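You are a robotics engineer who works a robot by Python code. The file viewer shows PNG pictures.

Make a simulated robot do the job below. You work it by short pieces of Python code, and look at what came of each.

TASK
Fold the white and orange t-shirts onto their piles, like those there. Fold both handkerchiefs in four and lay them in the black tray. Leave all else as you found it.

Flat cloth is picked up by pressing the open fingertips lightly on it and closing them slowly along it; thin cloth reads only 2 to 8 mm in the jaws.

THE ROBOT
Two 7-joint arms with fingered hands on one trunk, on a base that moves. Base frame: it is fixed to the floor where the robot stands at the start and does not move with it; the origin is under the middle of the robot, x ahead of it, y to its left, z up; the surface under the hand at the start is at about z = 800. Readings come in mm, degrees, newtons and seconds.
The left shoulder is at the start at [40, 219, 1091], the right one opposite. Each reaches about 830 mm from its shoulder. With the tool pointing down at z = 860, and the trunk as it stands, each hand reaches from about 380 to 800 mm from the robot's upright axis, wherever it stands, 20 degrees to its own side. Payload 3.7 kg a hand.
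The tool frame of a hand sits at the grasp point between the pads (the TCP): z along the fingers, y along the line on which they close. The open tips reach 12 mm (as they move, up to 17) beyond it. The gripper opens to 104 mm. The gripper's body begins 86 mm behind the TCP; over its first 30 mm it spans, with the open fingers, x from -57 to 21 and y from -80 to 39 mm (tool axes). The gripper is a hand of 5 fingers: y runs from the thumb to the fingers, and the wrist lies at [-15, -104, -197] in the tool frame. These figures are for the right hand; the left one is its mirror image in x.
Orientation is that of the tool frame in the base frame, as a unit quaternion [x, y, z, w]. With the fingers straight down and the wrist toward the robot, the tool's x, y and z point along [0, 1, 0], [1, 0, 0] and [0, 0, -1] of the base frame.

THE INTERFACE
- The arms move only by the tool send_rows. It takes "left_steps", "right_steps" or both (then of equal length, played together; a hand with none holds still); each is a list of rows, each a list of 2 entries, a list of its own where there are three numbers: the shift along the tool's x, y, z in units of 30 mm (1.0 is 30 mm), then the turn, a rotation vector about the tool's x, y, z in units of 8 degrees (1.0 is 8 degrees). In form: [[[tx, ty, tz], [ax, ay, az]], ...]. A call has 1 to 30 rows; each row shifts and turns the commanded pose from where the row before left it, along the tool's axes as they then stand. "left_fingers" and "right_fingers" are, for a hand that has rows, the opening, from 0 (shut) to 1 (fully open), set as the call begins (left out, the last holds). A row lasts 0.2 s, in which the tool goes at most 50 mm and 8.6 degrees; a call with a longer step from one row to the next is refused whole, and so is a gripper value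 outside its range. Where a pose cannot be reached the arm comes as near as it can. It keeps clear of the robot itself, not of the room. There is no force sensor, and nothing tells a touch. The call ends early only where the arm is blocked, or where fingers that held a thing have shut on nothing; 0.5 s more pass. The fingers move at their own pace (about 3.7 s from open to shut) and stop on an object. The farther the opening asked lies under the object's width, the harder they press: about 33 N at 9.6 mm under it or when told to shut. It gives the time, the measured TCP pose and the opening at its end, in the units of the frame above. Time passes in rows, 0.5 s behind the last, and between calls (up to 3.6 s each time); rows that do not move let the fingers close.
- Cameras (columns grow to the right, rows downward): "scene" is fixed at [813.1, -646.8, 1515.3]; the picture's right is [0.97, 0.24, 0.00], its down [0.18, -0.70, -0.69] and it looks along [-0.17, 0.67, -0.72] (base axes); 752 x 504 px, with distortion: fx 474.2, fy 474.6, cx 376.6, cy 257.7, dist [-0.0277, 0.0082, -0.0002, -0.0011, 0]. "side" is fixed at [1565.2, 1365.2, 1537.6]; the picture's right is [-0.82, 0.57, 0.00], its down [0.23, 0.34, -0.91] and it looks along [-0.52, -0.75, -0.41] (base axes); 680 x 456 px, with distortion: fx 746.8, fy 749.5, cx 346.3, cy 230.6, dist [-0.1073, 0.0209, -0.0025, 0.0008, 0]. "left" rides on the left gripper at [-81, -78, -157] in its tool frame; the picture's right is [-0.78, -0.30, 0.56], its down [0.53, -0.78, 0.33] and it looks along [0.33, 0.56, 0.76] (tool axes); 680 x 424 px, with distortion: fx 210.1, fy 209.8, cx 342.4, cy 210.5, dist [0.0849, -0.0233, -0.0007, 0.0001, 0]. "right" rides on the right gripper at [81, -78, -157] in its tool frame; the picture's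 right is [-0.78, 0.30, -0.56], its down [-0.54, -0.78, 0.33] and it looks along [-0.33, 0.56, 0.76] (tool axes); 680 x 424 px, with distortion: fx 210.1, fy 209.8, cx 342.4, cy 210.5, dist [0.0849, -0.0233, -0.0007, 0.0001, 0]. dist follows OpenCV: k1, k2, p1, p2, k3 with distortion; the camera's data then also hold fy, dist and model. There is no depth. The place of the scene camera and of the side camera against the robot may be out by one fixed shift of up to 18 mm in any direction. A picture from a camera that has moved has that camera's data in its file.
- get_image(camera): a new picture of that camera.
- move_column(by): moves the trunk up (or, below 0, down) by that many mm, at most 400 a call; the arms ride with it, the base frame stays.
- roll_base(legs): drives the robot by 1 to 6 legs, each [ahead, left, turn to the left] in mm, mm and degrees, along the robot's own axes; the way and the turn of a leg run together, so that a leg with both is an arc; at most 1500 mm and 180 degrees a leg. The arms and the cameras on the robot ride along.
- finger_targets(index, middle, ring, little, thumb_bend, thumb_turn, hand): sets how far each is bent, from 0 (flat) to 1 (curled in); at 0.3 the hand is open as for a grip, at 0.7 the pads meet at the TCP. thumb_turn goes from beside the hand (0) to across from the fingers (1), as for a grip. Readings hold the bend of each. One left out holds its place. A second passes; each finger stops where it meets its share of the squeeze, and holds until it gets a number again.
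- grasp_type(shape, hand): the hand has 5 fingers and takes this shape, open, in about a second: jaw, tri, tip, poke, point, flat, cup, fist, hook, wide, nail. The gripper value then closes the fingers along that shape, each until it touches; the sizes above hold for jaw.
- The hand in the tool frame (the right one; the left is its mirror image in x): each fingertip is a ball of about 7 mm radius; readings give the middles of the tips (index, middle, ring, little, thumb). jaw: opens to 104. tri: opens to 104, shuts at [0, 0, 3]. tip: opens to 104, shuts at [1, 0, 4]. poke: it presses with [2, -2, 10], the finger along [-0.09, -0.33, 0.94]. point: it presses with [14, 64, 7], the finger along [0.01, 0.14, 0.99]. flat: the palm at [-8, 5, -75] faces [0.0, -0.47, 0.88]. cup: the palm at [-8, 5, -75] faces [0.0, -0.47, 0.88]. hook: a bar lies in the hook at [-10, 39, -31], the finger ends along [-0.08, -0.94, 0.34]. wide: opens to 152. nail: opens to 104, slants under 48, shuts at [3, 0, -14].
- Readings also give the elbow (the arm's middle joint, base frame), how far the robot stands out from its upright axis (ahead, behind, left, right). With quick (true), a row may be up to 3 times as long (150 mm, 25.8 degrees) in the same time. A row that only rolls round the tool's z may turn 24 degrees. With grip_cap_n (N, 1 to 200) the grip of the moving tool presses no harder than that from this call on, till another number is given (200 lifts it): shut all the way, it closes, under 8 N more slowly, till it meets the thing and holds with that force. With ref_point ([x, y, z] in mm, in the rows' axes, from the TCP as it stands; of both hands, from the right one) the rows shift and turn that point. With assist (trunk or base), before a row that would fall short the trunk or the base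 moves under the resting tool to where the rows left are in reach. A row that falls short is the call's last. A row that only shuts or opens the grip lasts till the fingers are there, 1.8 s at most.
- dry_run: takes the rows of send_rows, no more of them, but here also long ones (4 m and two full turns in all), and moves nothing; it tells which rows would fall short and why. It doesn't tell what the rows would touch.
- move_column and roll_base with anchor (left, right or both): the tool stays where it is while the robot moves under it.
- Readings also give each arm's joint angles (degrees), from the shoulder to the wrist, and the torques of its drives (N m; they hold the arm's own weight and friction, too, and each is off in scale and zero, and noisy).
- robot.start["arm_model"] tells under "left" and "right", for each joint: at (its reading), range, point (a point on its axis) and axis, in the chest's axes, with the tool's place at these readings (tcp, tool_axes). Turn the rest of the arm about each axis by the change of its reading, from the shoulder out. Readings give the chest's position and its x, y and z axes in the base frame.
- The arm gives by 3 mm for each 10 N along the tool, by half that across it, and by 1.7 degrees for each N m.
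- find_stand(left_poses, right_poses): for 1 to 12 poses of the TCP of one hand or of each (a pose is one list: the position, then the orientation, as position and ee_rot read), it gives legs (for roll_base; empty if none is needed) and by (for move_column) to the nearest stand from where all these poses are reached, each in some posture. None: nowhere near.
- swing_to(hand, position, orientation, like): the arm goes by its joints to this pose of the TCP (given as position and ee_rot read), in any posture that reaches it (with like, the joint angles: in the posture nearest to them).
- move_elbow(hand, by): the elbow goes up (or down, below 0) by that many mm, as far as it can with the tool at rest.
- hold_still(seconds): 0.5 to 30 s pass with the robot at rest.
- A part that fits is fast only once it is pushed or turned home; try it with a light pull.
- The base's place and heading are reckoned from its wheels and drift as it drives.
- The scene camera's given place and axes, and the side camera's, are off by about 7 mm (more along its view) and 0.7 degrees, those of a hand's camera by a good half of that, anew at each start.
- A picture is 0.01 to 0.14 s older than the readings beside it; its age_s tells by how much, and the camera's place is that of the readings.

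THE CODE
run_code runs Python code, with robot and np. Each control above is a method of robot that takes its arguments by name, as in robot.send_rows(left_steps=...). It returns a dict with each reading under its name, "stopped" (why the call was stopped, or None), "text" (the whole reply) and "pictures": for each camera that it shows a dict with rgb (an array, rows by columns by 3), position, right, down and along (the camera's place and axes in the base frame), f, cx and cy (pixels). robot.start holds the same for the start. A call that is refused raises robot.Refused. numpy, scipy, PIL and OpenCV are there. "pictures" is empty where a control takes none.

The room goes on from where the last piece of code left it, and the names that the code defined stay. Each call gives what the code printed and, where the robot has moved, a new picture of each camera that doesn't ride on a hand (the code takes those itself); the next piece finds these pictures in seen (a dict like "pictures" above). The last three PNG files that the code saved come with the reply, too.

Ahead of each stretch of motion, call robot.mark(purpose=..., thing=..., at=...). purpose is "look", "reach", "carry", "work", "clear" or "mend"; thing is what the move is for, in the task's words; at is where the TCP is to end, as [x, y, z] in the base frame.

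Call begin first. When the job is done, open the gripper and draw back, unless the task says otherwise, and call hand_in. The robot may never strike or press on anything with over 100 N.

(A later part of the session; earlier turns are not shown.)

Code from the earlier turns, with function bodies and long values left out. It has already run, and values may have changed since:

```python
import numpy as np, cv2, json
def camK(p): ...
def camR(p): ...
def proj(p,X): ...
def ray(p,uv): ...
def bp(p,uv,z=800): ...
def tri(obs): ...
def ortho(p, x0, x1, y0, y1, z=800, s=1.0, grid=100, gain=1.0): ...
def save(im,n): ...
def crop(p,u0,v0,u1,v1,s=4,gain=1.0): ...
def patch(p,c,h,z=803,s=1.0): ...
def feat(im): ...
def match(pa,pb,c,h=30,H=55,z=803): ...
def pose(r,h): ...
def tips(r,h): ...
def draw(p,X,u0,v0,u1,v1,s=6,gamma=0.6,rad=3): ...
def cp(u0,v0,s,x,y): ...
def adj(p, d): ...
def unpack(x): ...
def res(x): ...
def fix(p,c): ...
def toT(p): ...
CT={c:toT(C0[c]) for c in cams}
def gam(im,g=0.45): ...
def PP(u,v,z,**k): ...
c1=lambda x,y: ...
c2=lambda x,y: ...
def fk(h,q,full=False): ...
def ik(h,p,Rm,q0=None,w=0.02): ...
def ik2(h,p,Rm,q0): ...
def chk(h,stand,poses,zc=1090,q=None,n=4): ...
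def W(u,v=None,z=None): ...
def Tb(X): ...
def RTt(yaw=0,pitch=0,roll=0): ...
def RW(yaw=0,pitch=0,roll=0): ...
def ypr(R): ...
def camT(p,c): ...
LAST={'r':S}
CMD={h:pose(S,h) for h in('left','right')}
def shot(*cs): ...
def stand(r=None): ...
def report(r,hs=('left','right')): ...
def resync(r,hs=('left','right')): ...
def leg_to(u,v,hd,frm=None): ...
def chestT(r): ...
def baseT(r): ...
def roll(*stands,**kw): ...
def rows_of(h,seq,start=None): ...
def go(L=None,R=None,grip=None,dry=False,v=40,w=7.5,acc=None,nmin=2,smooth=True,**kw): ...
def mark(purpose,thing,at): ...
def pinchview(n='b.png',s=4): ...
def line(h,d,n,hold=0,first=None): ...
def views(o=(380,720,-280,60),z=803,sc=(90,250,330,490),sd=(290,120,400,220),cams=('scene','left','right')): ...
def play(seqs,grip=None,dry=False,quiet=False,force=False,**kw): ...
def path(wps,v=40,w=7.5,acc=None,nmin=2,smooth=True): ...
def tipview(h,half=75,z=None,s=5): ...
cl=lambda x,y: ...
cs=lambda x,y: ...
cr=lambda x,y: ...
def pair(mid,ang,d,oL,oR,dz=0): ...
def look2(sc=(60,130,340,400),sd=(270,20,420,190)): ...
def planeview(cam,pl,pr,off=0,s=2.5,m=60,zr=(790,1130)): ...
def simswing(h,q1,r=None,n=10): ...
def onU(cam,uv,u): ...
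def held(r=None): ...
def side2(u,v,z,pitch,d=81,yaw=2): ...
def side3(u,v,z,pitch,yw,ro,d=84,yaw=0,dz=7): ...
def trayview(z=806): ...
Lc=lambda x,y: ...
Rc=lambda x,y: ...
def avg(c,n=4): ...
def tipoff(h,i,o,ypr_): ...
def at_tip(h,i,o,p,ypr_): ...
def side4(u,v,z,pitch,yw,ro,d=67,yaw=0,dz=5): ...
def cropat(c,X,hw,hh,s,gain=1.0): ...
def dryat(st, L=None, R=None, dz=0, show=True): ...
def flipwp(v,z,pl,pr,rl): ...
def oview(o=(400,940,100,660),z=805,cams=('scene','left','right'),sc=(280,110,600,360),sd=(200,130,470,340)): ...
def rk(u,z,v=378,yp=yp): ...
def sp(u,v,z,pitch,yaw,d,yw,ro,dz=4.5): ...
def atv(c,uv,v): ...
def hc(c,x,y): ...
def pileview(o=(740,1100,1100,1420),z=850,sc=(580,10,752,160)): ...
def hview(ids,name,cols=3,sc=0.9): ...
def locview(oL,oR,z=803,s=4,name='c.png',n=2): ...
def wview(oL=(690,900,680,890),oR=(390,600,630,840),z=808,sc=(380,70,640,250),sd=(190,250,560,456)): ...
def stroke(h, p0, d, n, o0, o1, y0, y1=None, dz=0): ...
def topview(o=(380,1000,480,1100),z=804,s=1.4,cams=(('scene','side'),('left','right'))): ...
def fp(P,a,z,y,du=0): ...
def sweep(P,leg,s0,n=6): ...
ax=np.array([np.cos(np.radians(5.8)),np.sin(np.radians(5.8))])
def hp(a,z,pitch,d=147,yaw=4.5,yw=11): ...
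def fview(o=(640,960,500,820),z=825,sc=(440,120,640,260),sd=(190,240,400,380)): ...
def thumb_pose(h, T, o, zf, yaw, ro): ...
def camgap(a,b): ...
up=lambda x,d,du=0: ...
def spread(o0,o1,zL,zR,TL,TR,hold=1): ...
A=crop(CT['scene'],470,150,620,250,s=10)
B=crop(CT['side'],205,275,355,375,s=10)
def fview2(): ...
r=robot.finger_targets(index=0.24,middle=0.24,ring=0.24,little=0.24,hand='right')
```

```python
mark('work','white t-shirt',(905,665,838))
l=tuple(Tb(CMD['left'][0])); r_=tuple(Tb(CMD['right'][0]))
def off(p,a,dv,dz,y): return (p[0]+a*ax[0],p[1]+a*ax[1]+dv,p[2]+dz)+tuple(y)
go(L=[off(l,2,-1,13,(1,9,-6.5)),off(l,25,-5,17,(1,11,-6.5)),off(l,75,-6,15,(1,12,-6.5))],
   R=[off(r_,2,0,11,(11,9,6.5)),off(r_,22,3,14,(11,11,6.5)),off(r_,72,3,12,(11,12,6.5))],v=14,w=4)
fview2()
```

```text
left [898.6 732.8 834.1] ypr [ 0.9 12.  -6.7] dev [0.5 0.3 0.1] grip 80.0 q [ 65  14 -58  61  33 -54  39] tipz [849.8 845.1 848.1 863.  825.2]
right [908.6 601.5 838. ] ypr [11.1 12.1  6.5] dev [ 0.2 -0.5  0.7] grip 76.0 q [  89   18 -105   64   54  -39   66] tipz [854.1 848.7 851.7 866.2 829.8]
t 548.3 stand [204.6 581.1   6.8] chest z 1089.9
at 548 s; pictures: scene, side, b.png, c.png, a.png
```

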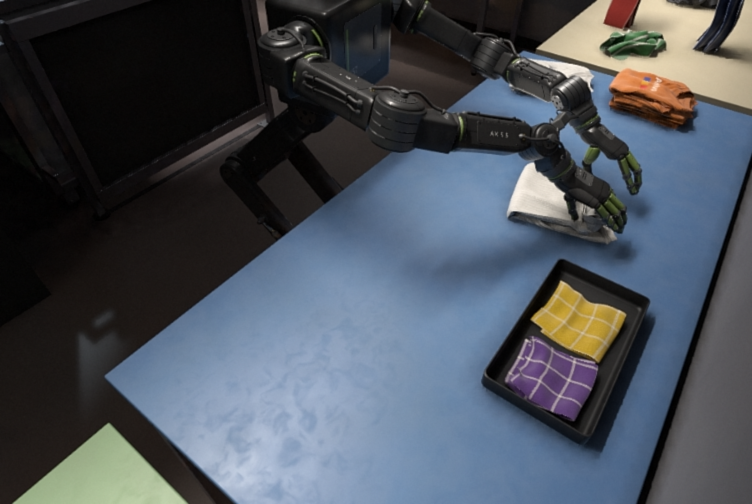

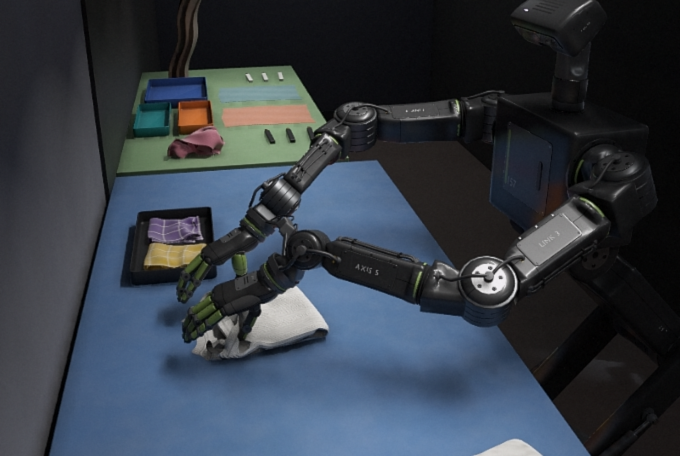

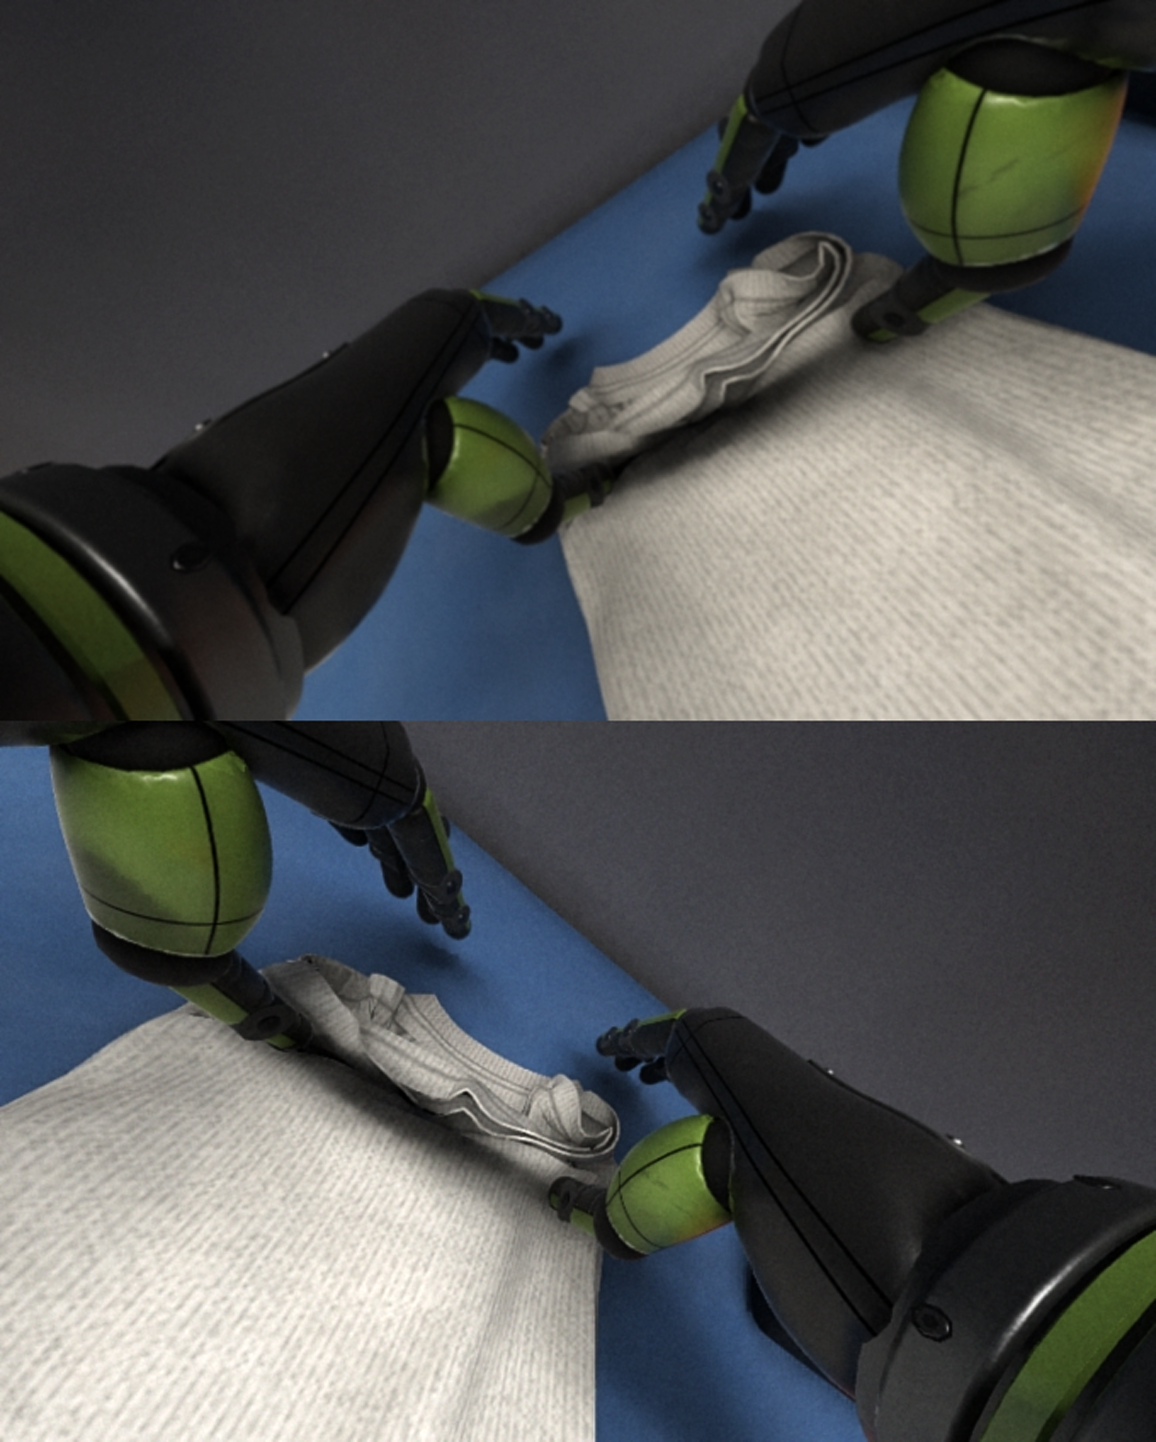

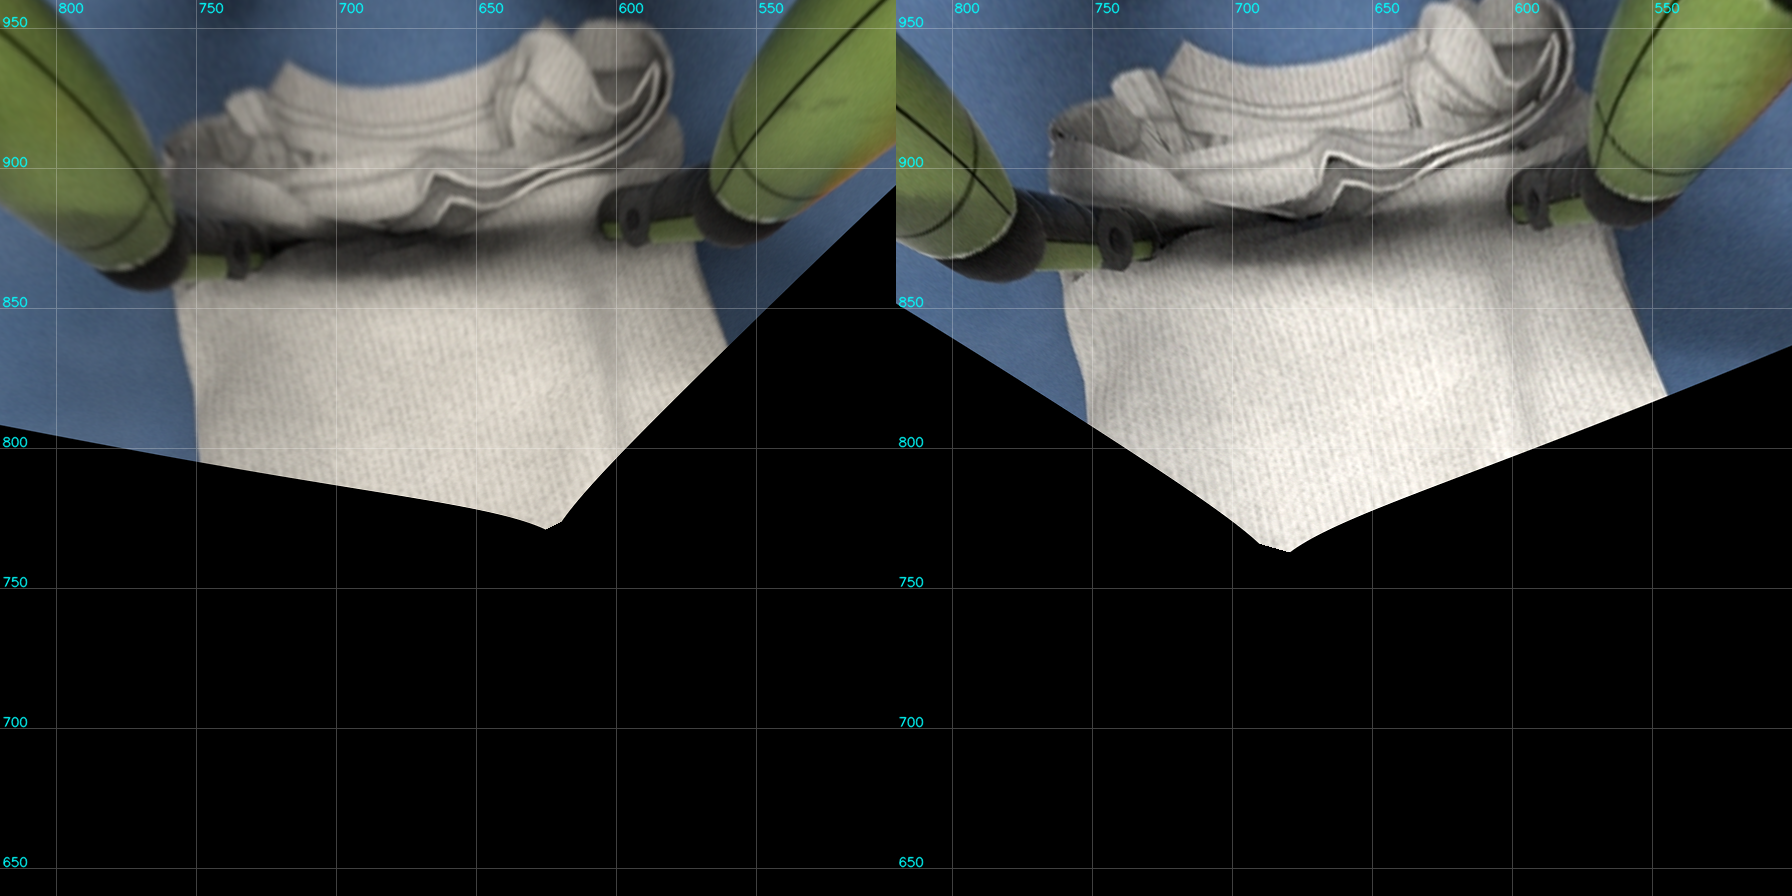

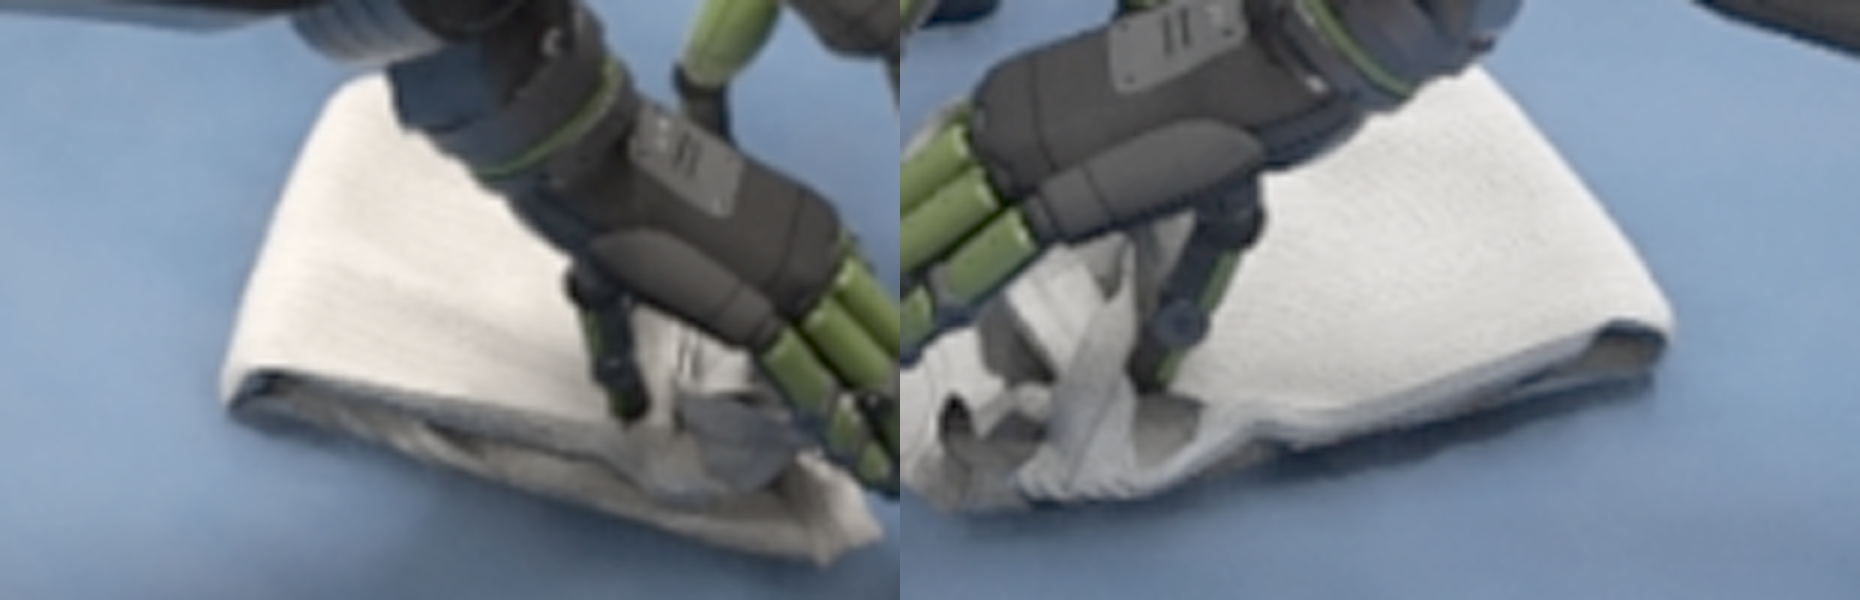

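```python
mark('mend','white t-shirt',(855,662,824))
a,b=sp(853,660,824.5,4,9,116,14,7,dz=4)
print(np.round(a),np.round(b),camgap(a,b))
l=tuple(Tb(CMD['left'][0]))+tuple(ypr(CMD['left'][1])); r_=tuple(Tb(CMD['right'][0]))+tuple(ypr(CMD['right'][1]))
go(L=[up(l,26,-6),up(a,44,10),up(a,26,0)],R=[up(r_,26,-6),up(b,44,10),up(b,26,0)],v=10,w=3,grip=22)
for h in ('left','right'): print(h,np.array([Tb(t) for t in tips(LAST['r'],h)]).round(1).tolist())
fview(o=(680,1000,500,820)); 
avg('scene',2); avg('side',2)
A=crop(CT['scene'],490,150,640,250,s=6); B=crop(CT['side'],180,275,340,375,s=6)
save(np.hstack([gam(A,0.7),gam(B,0.6)]),'a.png')
```

```text
[844. 717. 822.  -5.   4.  -7.] [862. 603. 826.  23.   4.   7.] 40.6
left [844.9 717.2 848.8] ypr [-5.   3.9 -7.2] dev [ 1.  -0.1  0.3] grip 23.2 q [ 65  18 -56  72  43 -66  34] tipz [847.  844.6 846.7 856.6 844.7]
right [862.8 602.5 852.1] ypr [23.  4.  7.] dev [ 0.7 -0.2 -0.4] grip 19.1 q [  91   22 -103   69   74  -42   43] tipz [850.5 848.  850.8 860.1 848. ]
t 551.5 stand [204.6 581.1   6.8] chest z 1090.3
left [[862.7, 709.7, 847.0], [863.8, 726.4, 844.6], [866.7, 741.9, 846.7], [869.2, 759.0, 856.6], [827.1, 718.6, 844.7]]
right [[877.5, 614.9, 850.5], [883.9, 599.5, 848.0], [890.8, 585.6, 850.8], [899.1, 571.3, 860.1], [846.7, 595.4, 848.0]]
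at 551 s; pictures: scene, side, b.png, c.png, a.png
```

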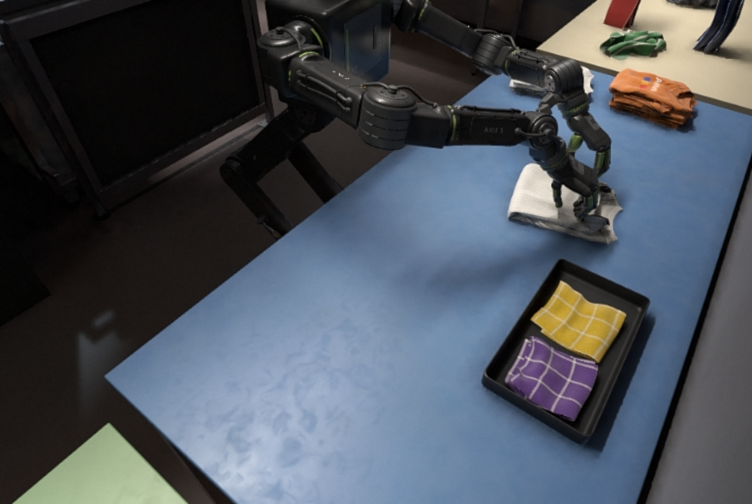

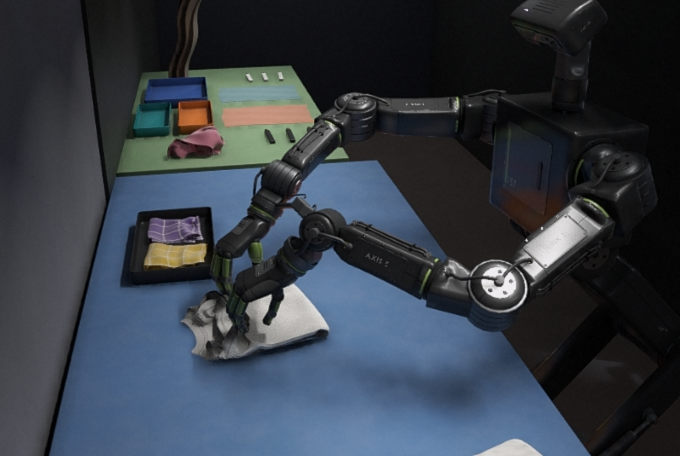

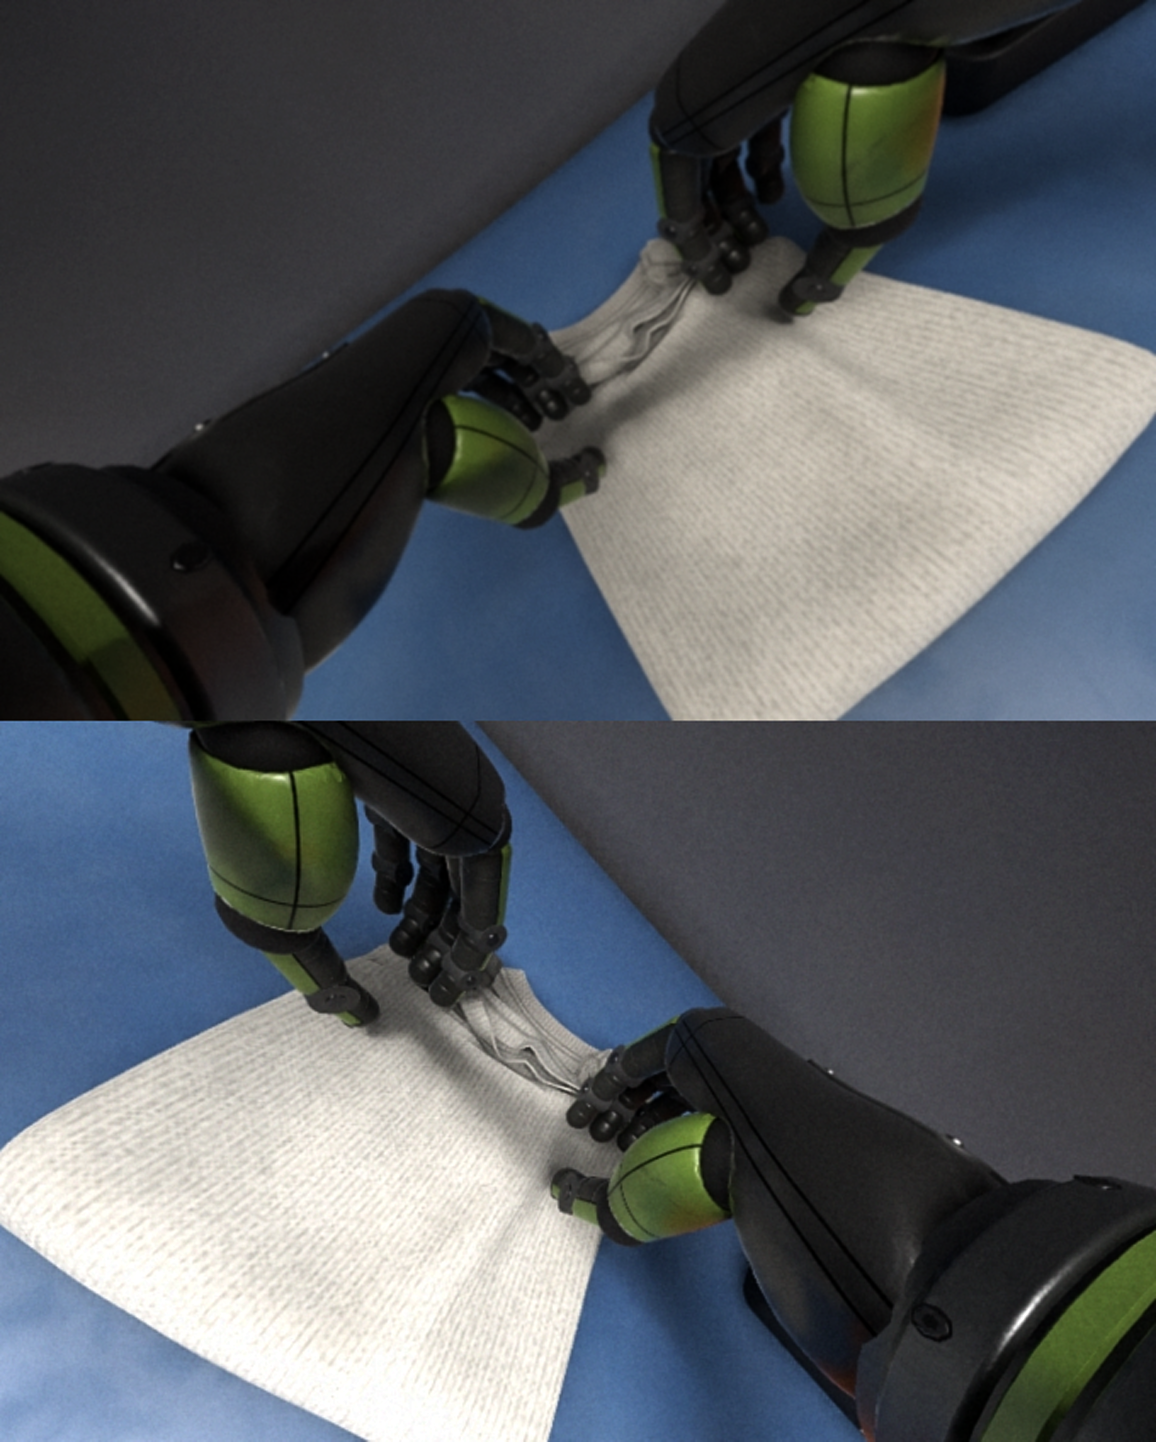

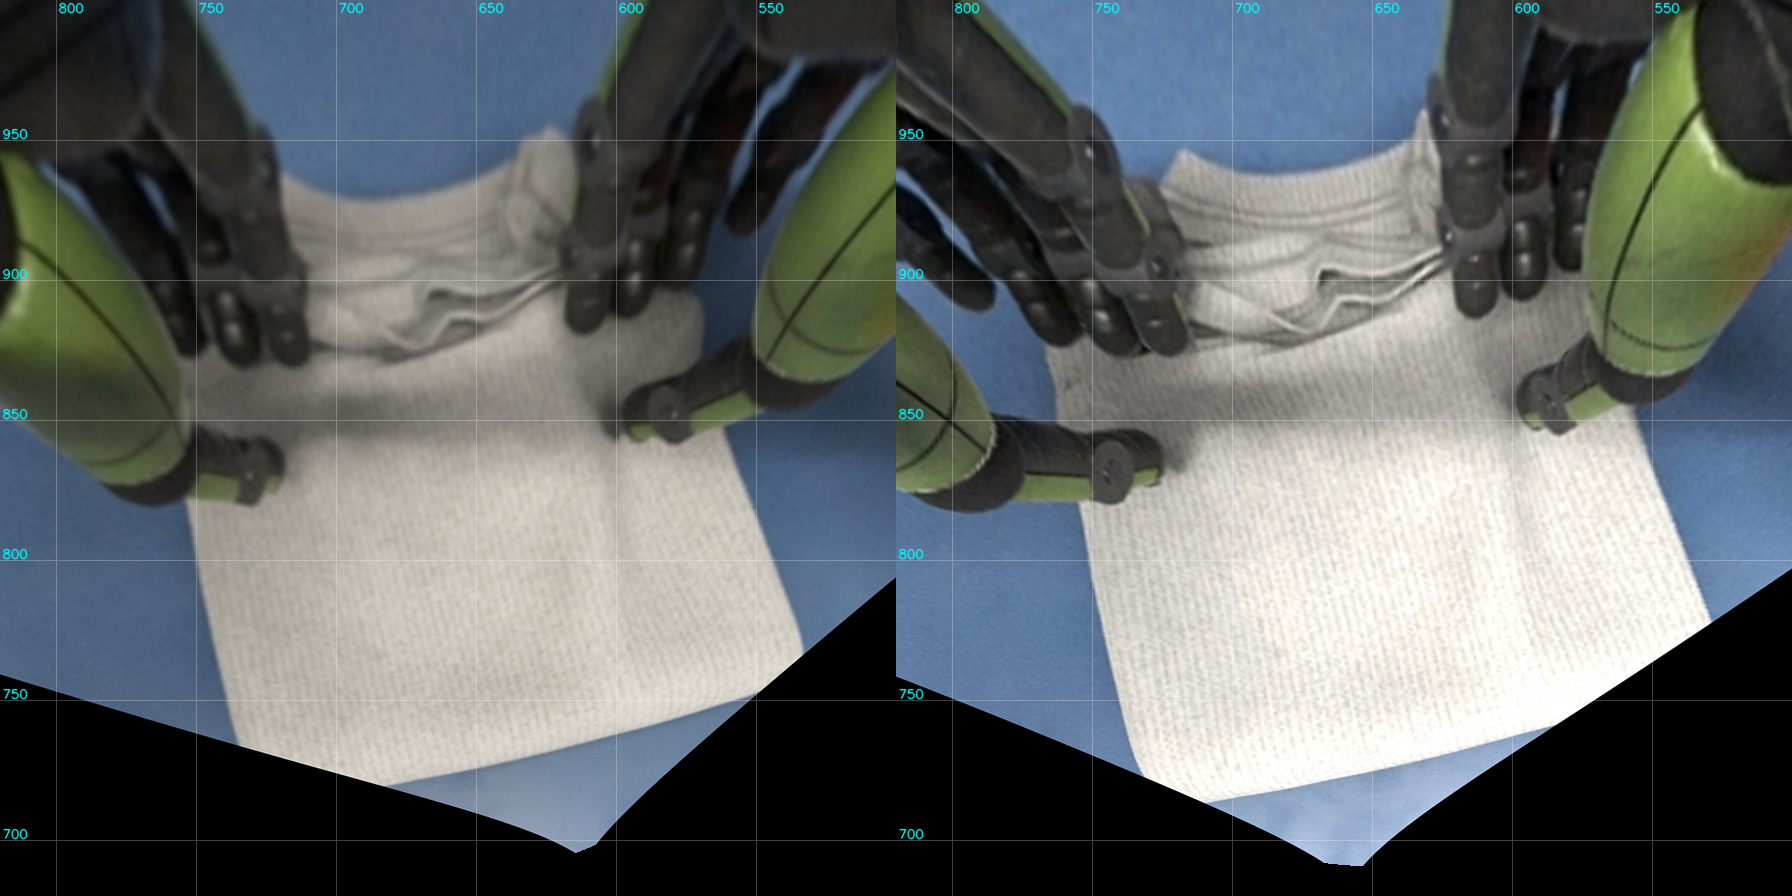

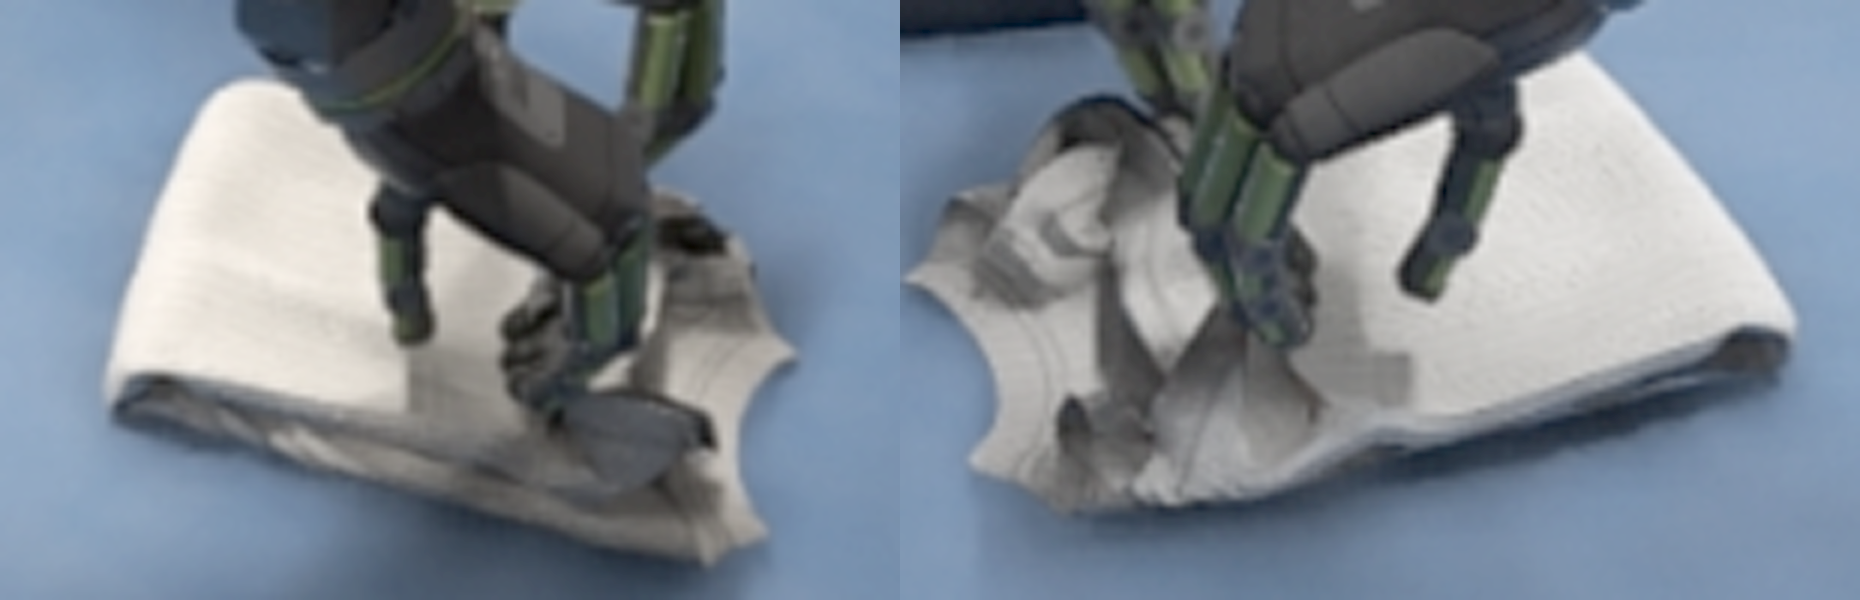

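```python
a2=(a[0],a[1]+2,821)+(a[3],2,a[5]); b2=(b[0]+2,b[1]+3,826)+(b[3],2,b[5])
go(L=[a2],R=[b2],v=10,w=3)
for h in ('left','right'):
    r=robot.finger_targets(index=0.18,middle=0.2,ring=0.2,little=0.2,hand=h); LAST['r']=r
report(r); held()
def fview3(o=(680,1000,500,820)):
    fview(o=o); avg('scene',2); avg('side',2)
    A=crop(CT['scene'],490,150,640,250,s=6); B=crop(CT['side'],180,275,340,375,s=6)
    save(np.hstack([gam(A,0.7),gam(B,0.6)]),'a.png')
fview3()
```

```text
left [844.3 719.2 821.3] ypr [-5.2  2.  -6.8] dev [ 0.3 -0.1  0.3] grip 23.5 q [ 64  17 -57  69  43 -65  33] tipz [818.8 816.6 818.7 828.7 817.8]
right [864.6 605.2 827.1] ypr [22.9  2.5  6.8] dev [ 0.5 -0.5  1.1] grip 19.1 q [  89   20 -103   65   75  -41   41] tipz [825.  822.5 825.3 834.7 823.5]
t 552.8 stand [204.6 581.1   6.7] chest z 1090.3
left [844.5 719.2 820.9] ypr [-5.2  2.  -6.8] dev [ 0.6 -0.1 -0.1] grip 78.3 q [ 64  17 -57  69  43 -65  33] tipz [829.8 821.3 825.2 842.3 817.4]
right [864.7 604.7 826.3] ypr [22.9  2.5  6.8] dev [ 0.6 -1.   0.3] grip 78.6 q [  89   20 -103   65   75  -41   41] tipz [835.4 827.6 831.  845.  823.1]
t 555.4 stand [204.6 581.1   6.8] chest z 1090.3
left [[-8.1, 73.6, -5.4], [11.4, 75.8, 0.9], [0.3, -18.1, 2.8]]
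right [[7.7, 74.0, -5.1], [-10.2, 75.2, 0.7], [-0.9, -18.9, 2.3]]
at 555 s; pictures: scene, side, b.png, c.png, a.png
```

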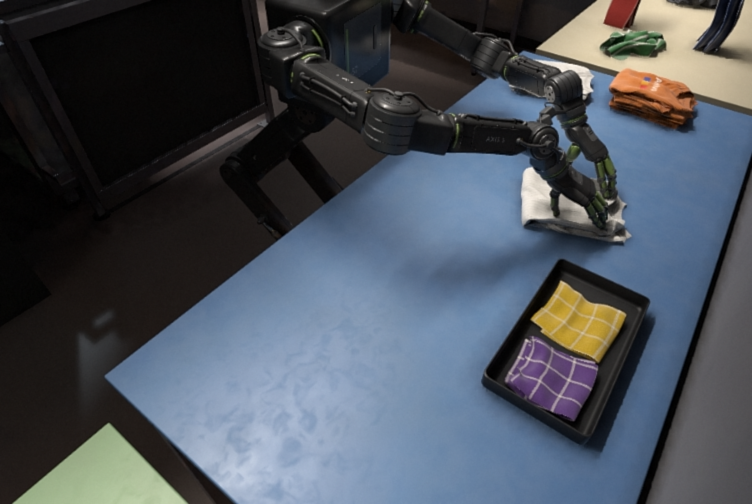

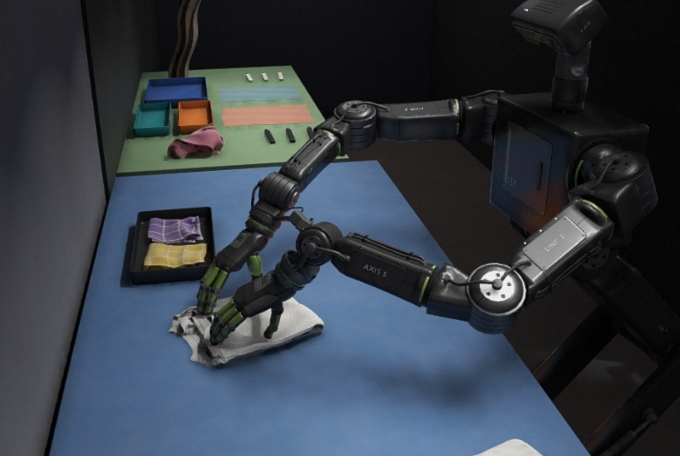

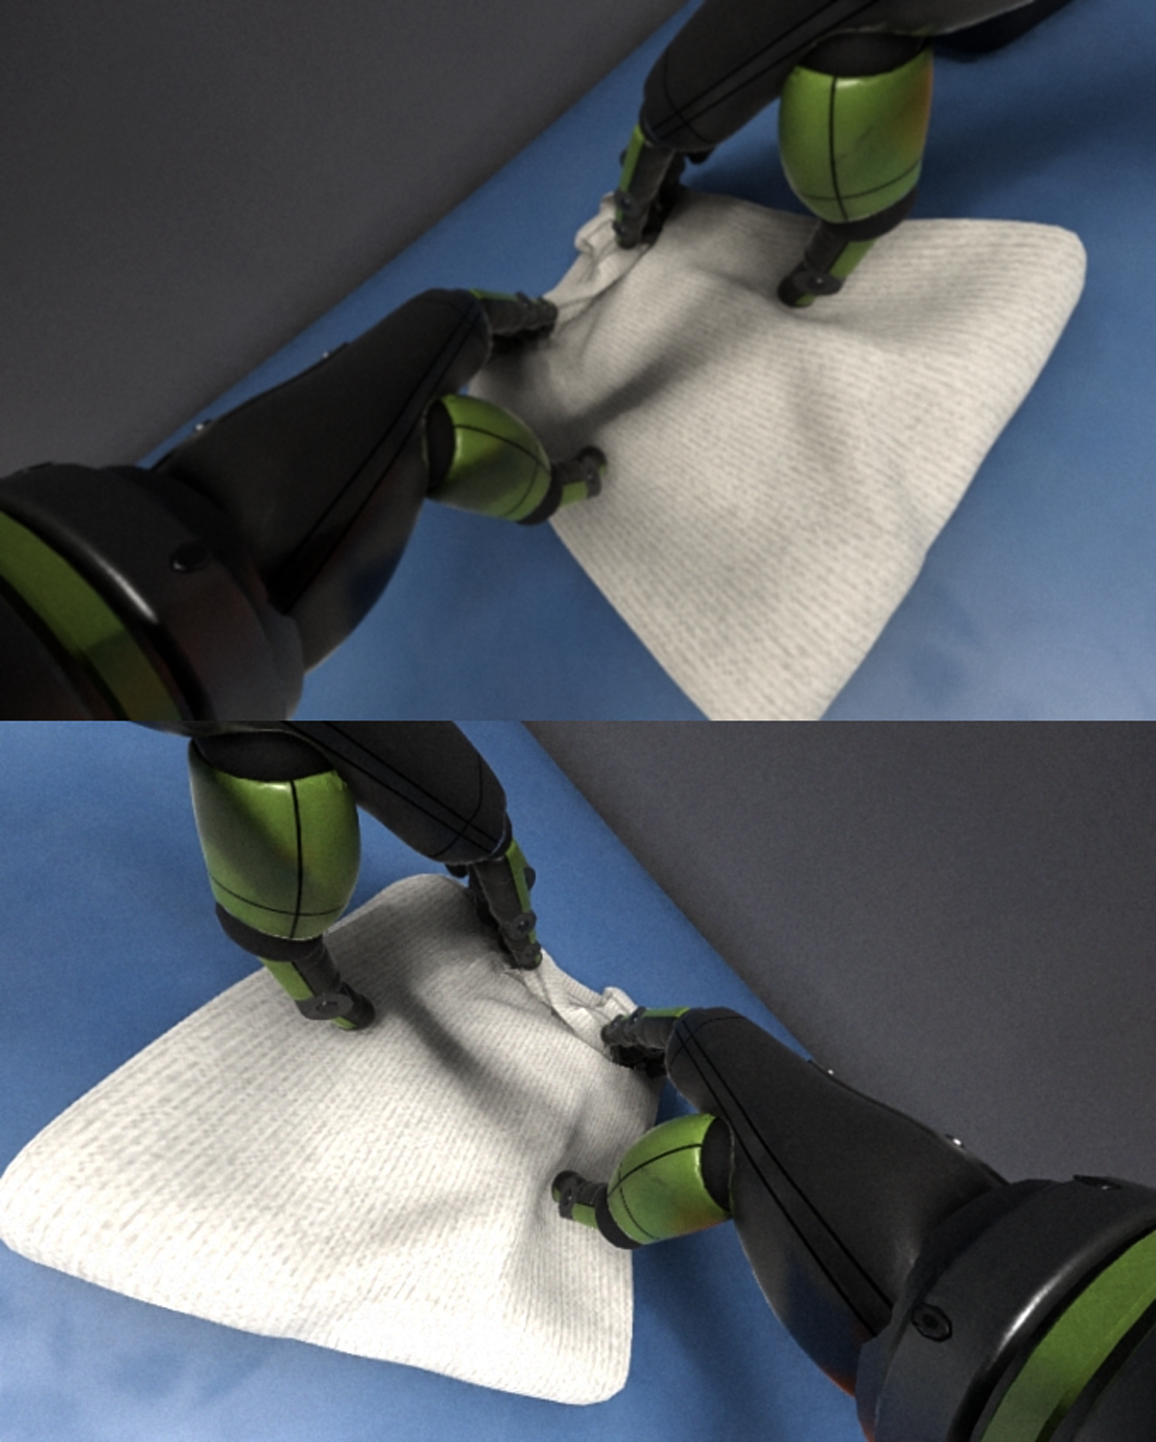

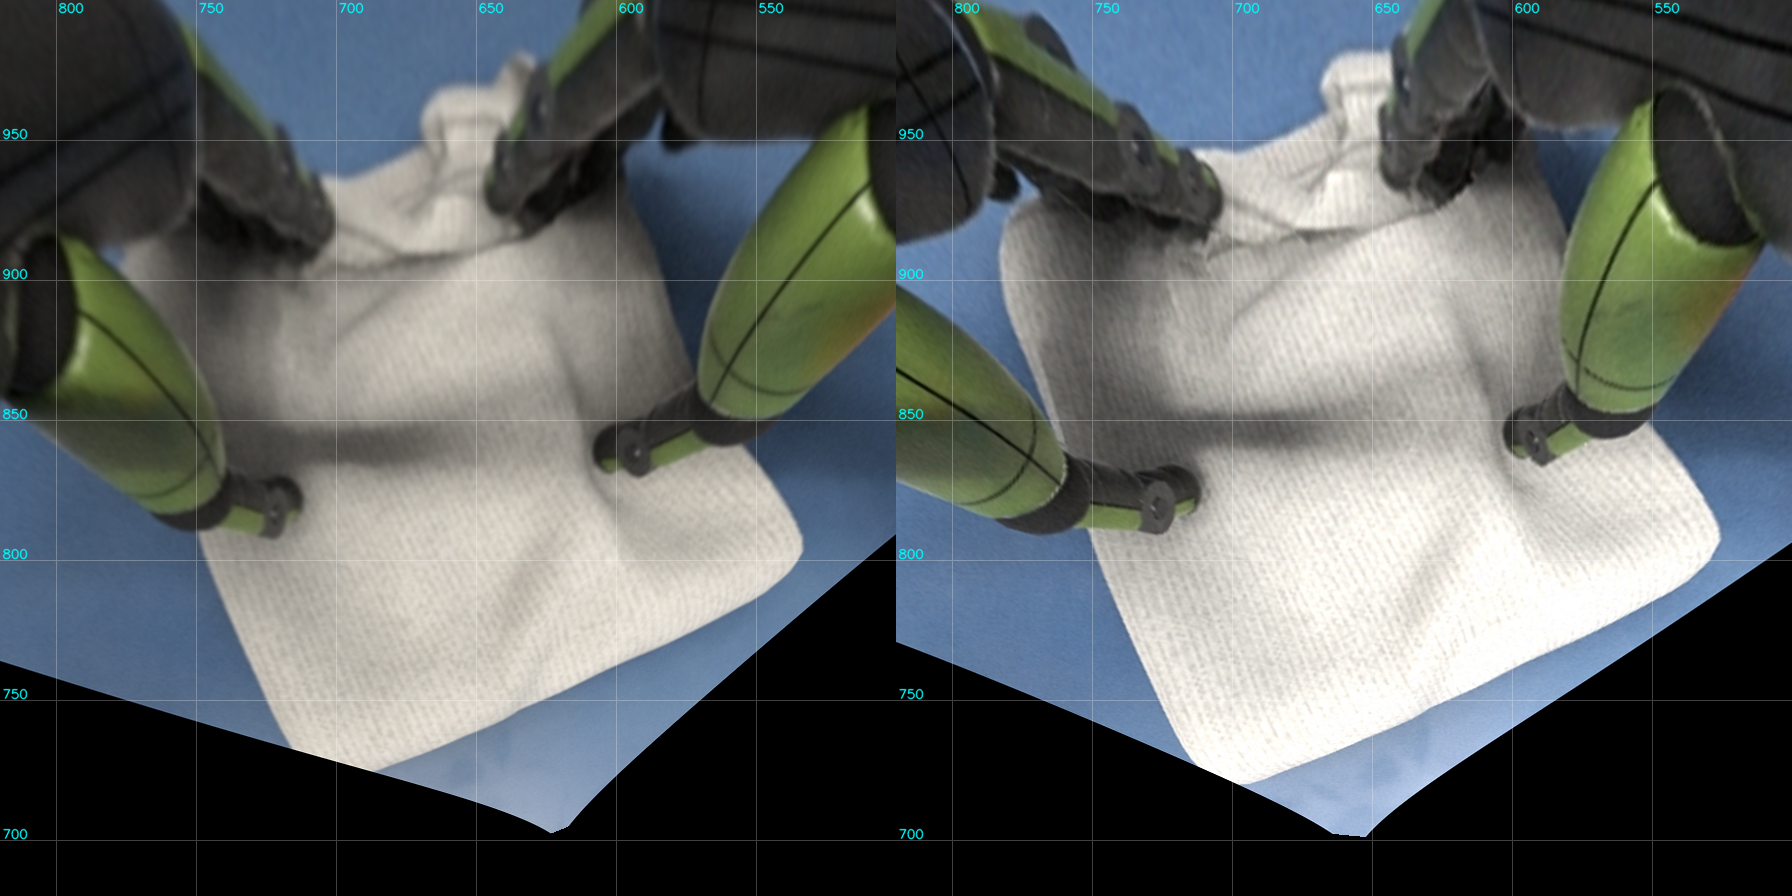

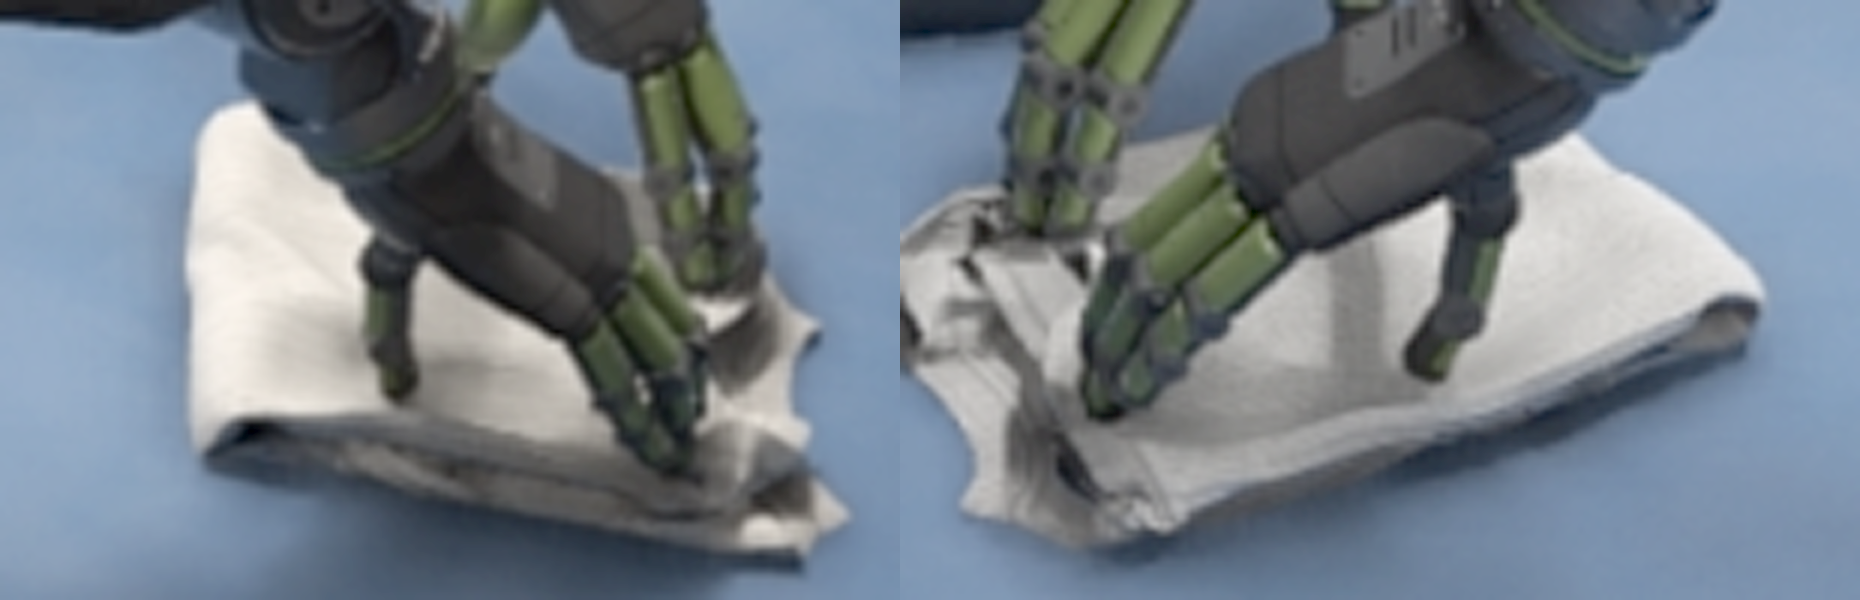

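```python
mark('clear','white t-shirt',(820,660,890))
l=tuple(Tb(CMD['left'][0]))+tuple(ypr(CMD['left'][1])); r_=tuple(Tb(CMD['right'][0]))+tuple(ypr(CMD['right'][1]))
def fl(u,v,z,yaw,pitch=27): return sp(u,v,z,pitch,yaw,124,18,0,dz=5)
for y0,y1,c1 in [(-45,60,(680,620)),(-45,70,(700,620)),(-55,55,(680,620)),(-35,75,(720,640)),(-45,65,(740,600)),(-60,50,(700,600))]:
    wp=[fl(840,660,890,y0*0.5,15),fl(850,665,850,y0),fl(850,665,775,y0)]
    for f in (0.25,0.5,0.75,1): wp.append(fl(850+(c1[0]-850)*f,665+(c1[1]-665)*f,775,y0+(y1-y0)*f))
    wp.append(fl(c1[0],c1[1],850,y1))
    print(y0,y1,c1); dryat(stand(),L=[w[0] for w in wp],R=[w[1] for w in wp])
```

```text
-45 60 (680, 620)
[204.62 581.05   6.8 ] 0 left hand would fall short: row 2, 3, 8 (row 2: the arm is stretched; short by 7.0 mm and 3.0 degrees; another posture of the arm reaches the last pose; with assist the robot looks for a place from which the rows are in reach)
-45 70 (700, 620)
[204.62 581.05   6.8 ] 0 left hand would fall short: row 2, 3, 7, 8 (row 2: the arm is stretched; short by 7.0 mm and 3.0 degrees; another posture of the arm reaches the last pose; with assist the robot looks for a place from which the rows are in reach)
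-55 55 (680, 620)
[204.62 581.05   6.8 ] 0 left hand would fall short: row 2, 3, 4 (row 2: the arm is stretched; short by 24.0 mm and 13.0 degrees; another posture of the arm reaches the last pose; with assist the robot looks for a place from which the rows are in reach)
-35 75 (720, 640)
[204.62 581.05   6.8 ] 0 left hand would fall short: row 7, 8 (row 7: the arm would meet the robot's body; short by 6.0 mm and 3.0 degrees; another posture of the arm reaches the last pose; with assist the robot looks for a place from which the rows are in reach)
-45 65 (740, 600)
[204.62 581.05   6.8 ] 0 left hand would fall short: row 2, 3, 8 (row 2: the arm is stretched; short by 7.0 mm and 3.0 degrees; another posture of the arm reaches the last pose; with assist the robot looks for a place from which the rows are in reach)
-60 50 (700, 600)
[204.62 581.05   6.8 ] 0 left hand would fall short: row 2, 3, 4 (row 2: the arm is stretched; short by 31.0 mm and 18.0 degrees; another posture of the arm reaches the last pose; with assist the robot looks for a place from which the rows are in reach)
at 555 s; pictures: scene, side
```

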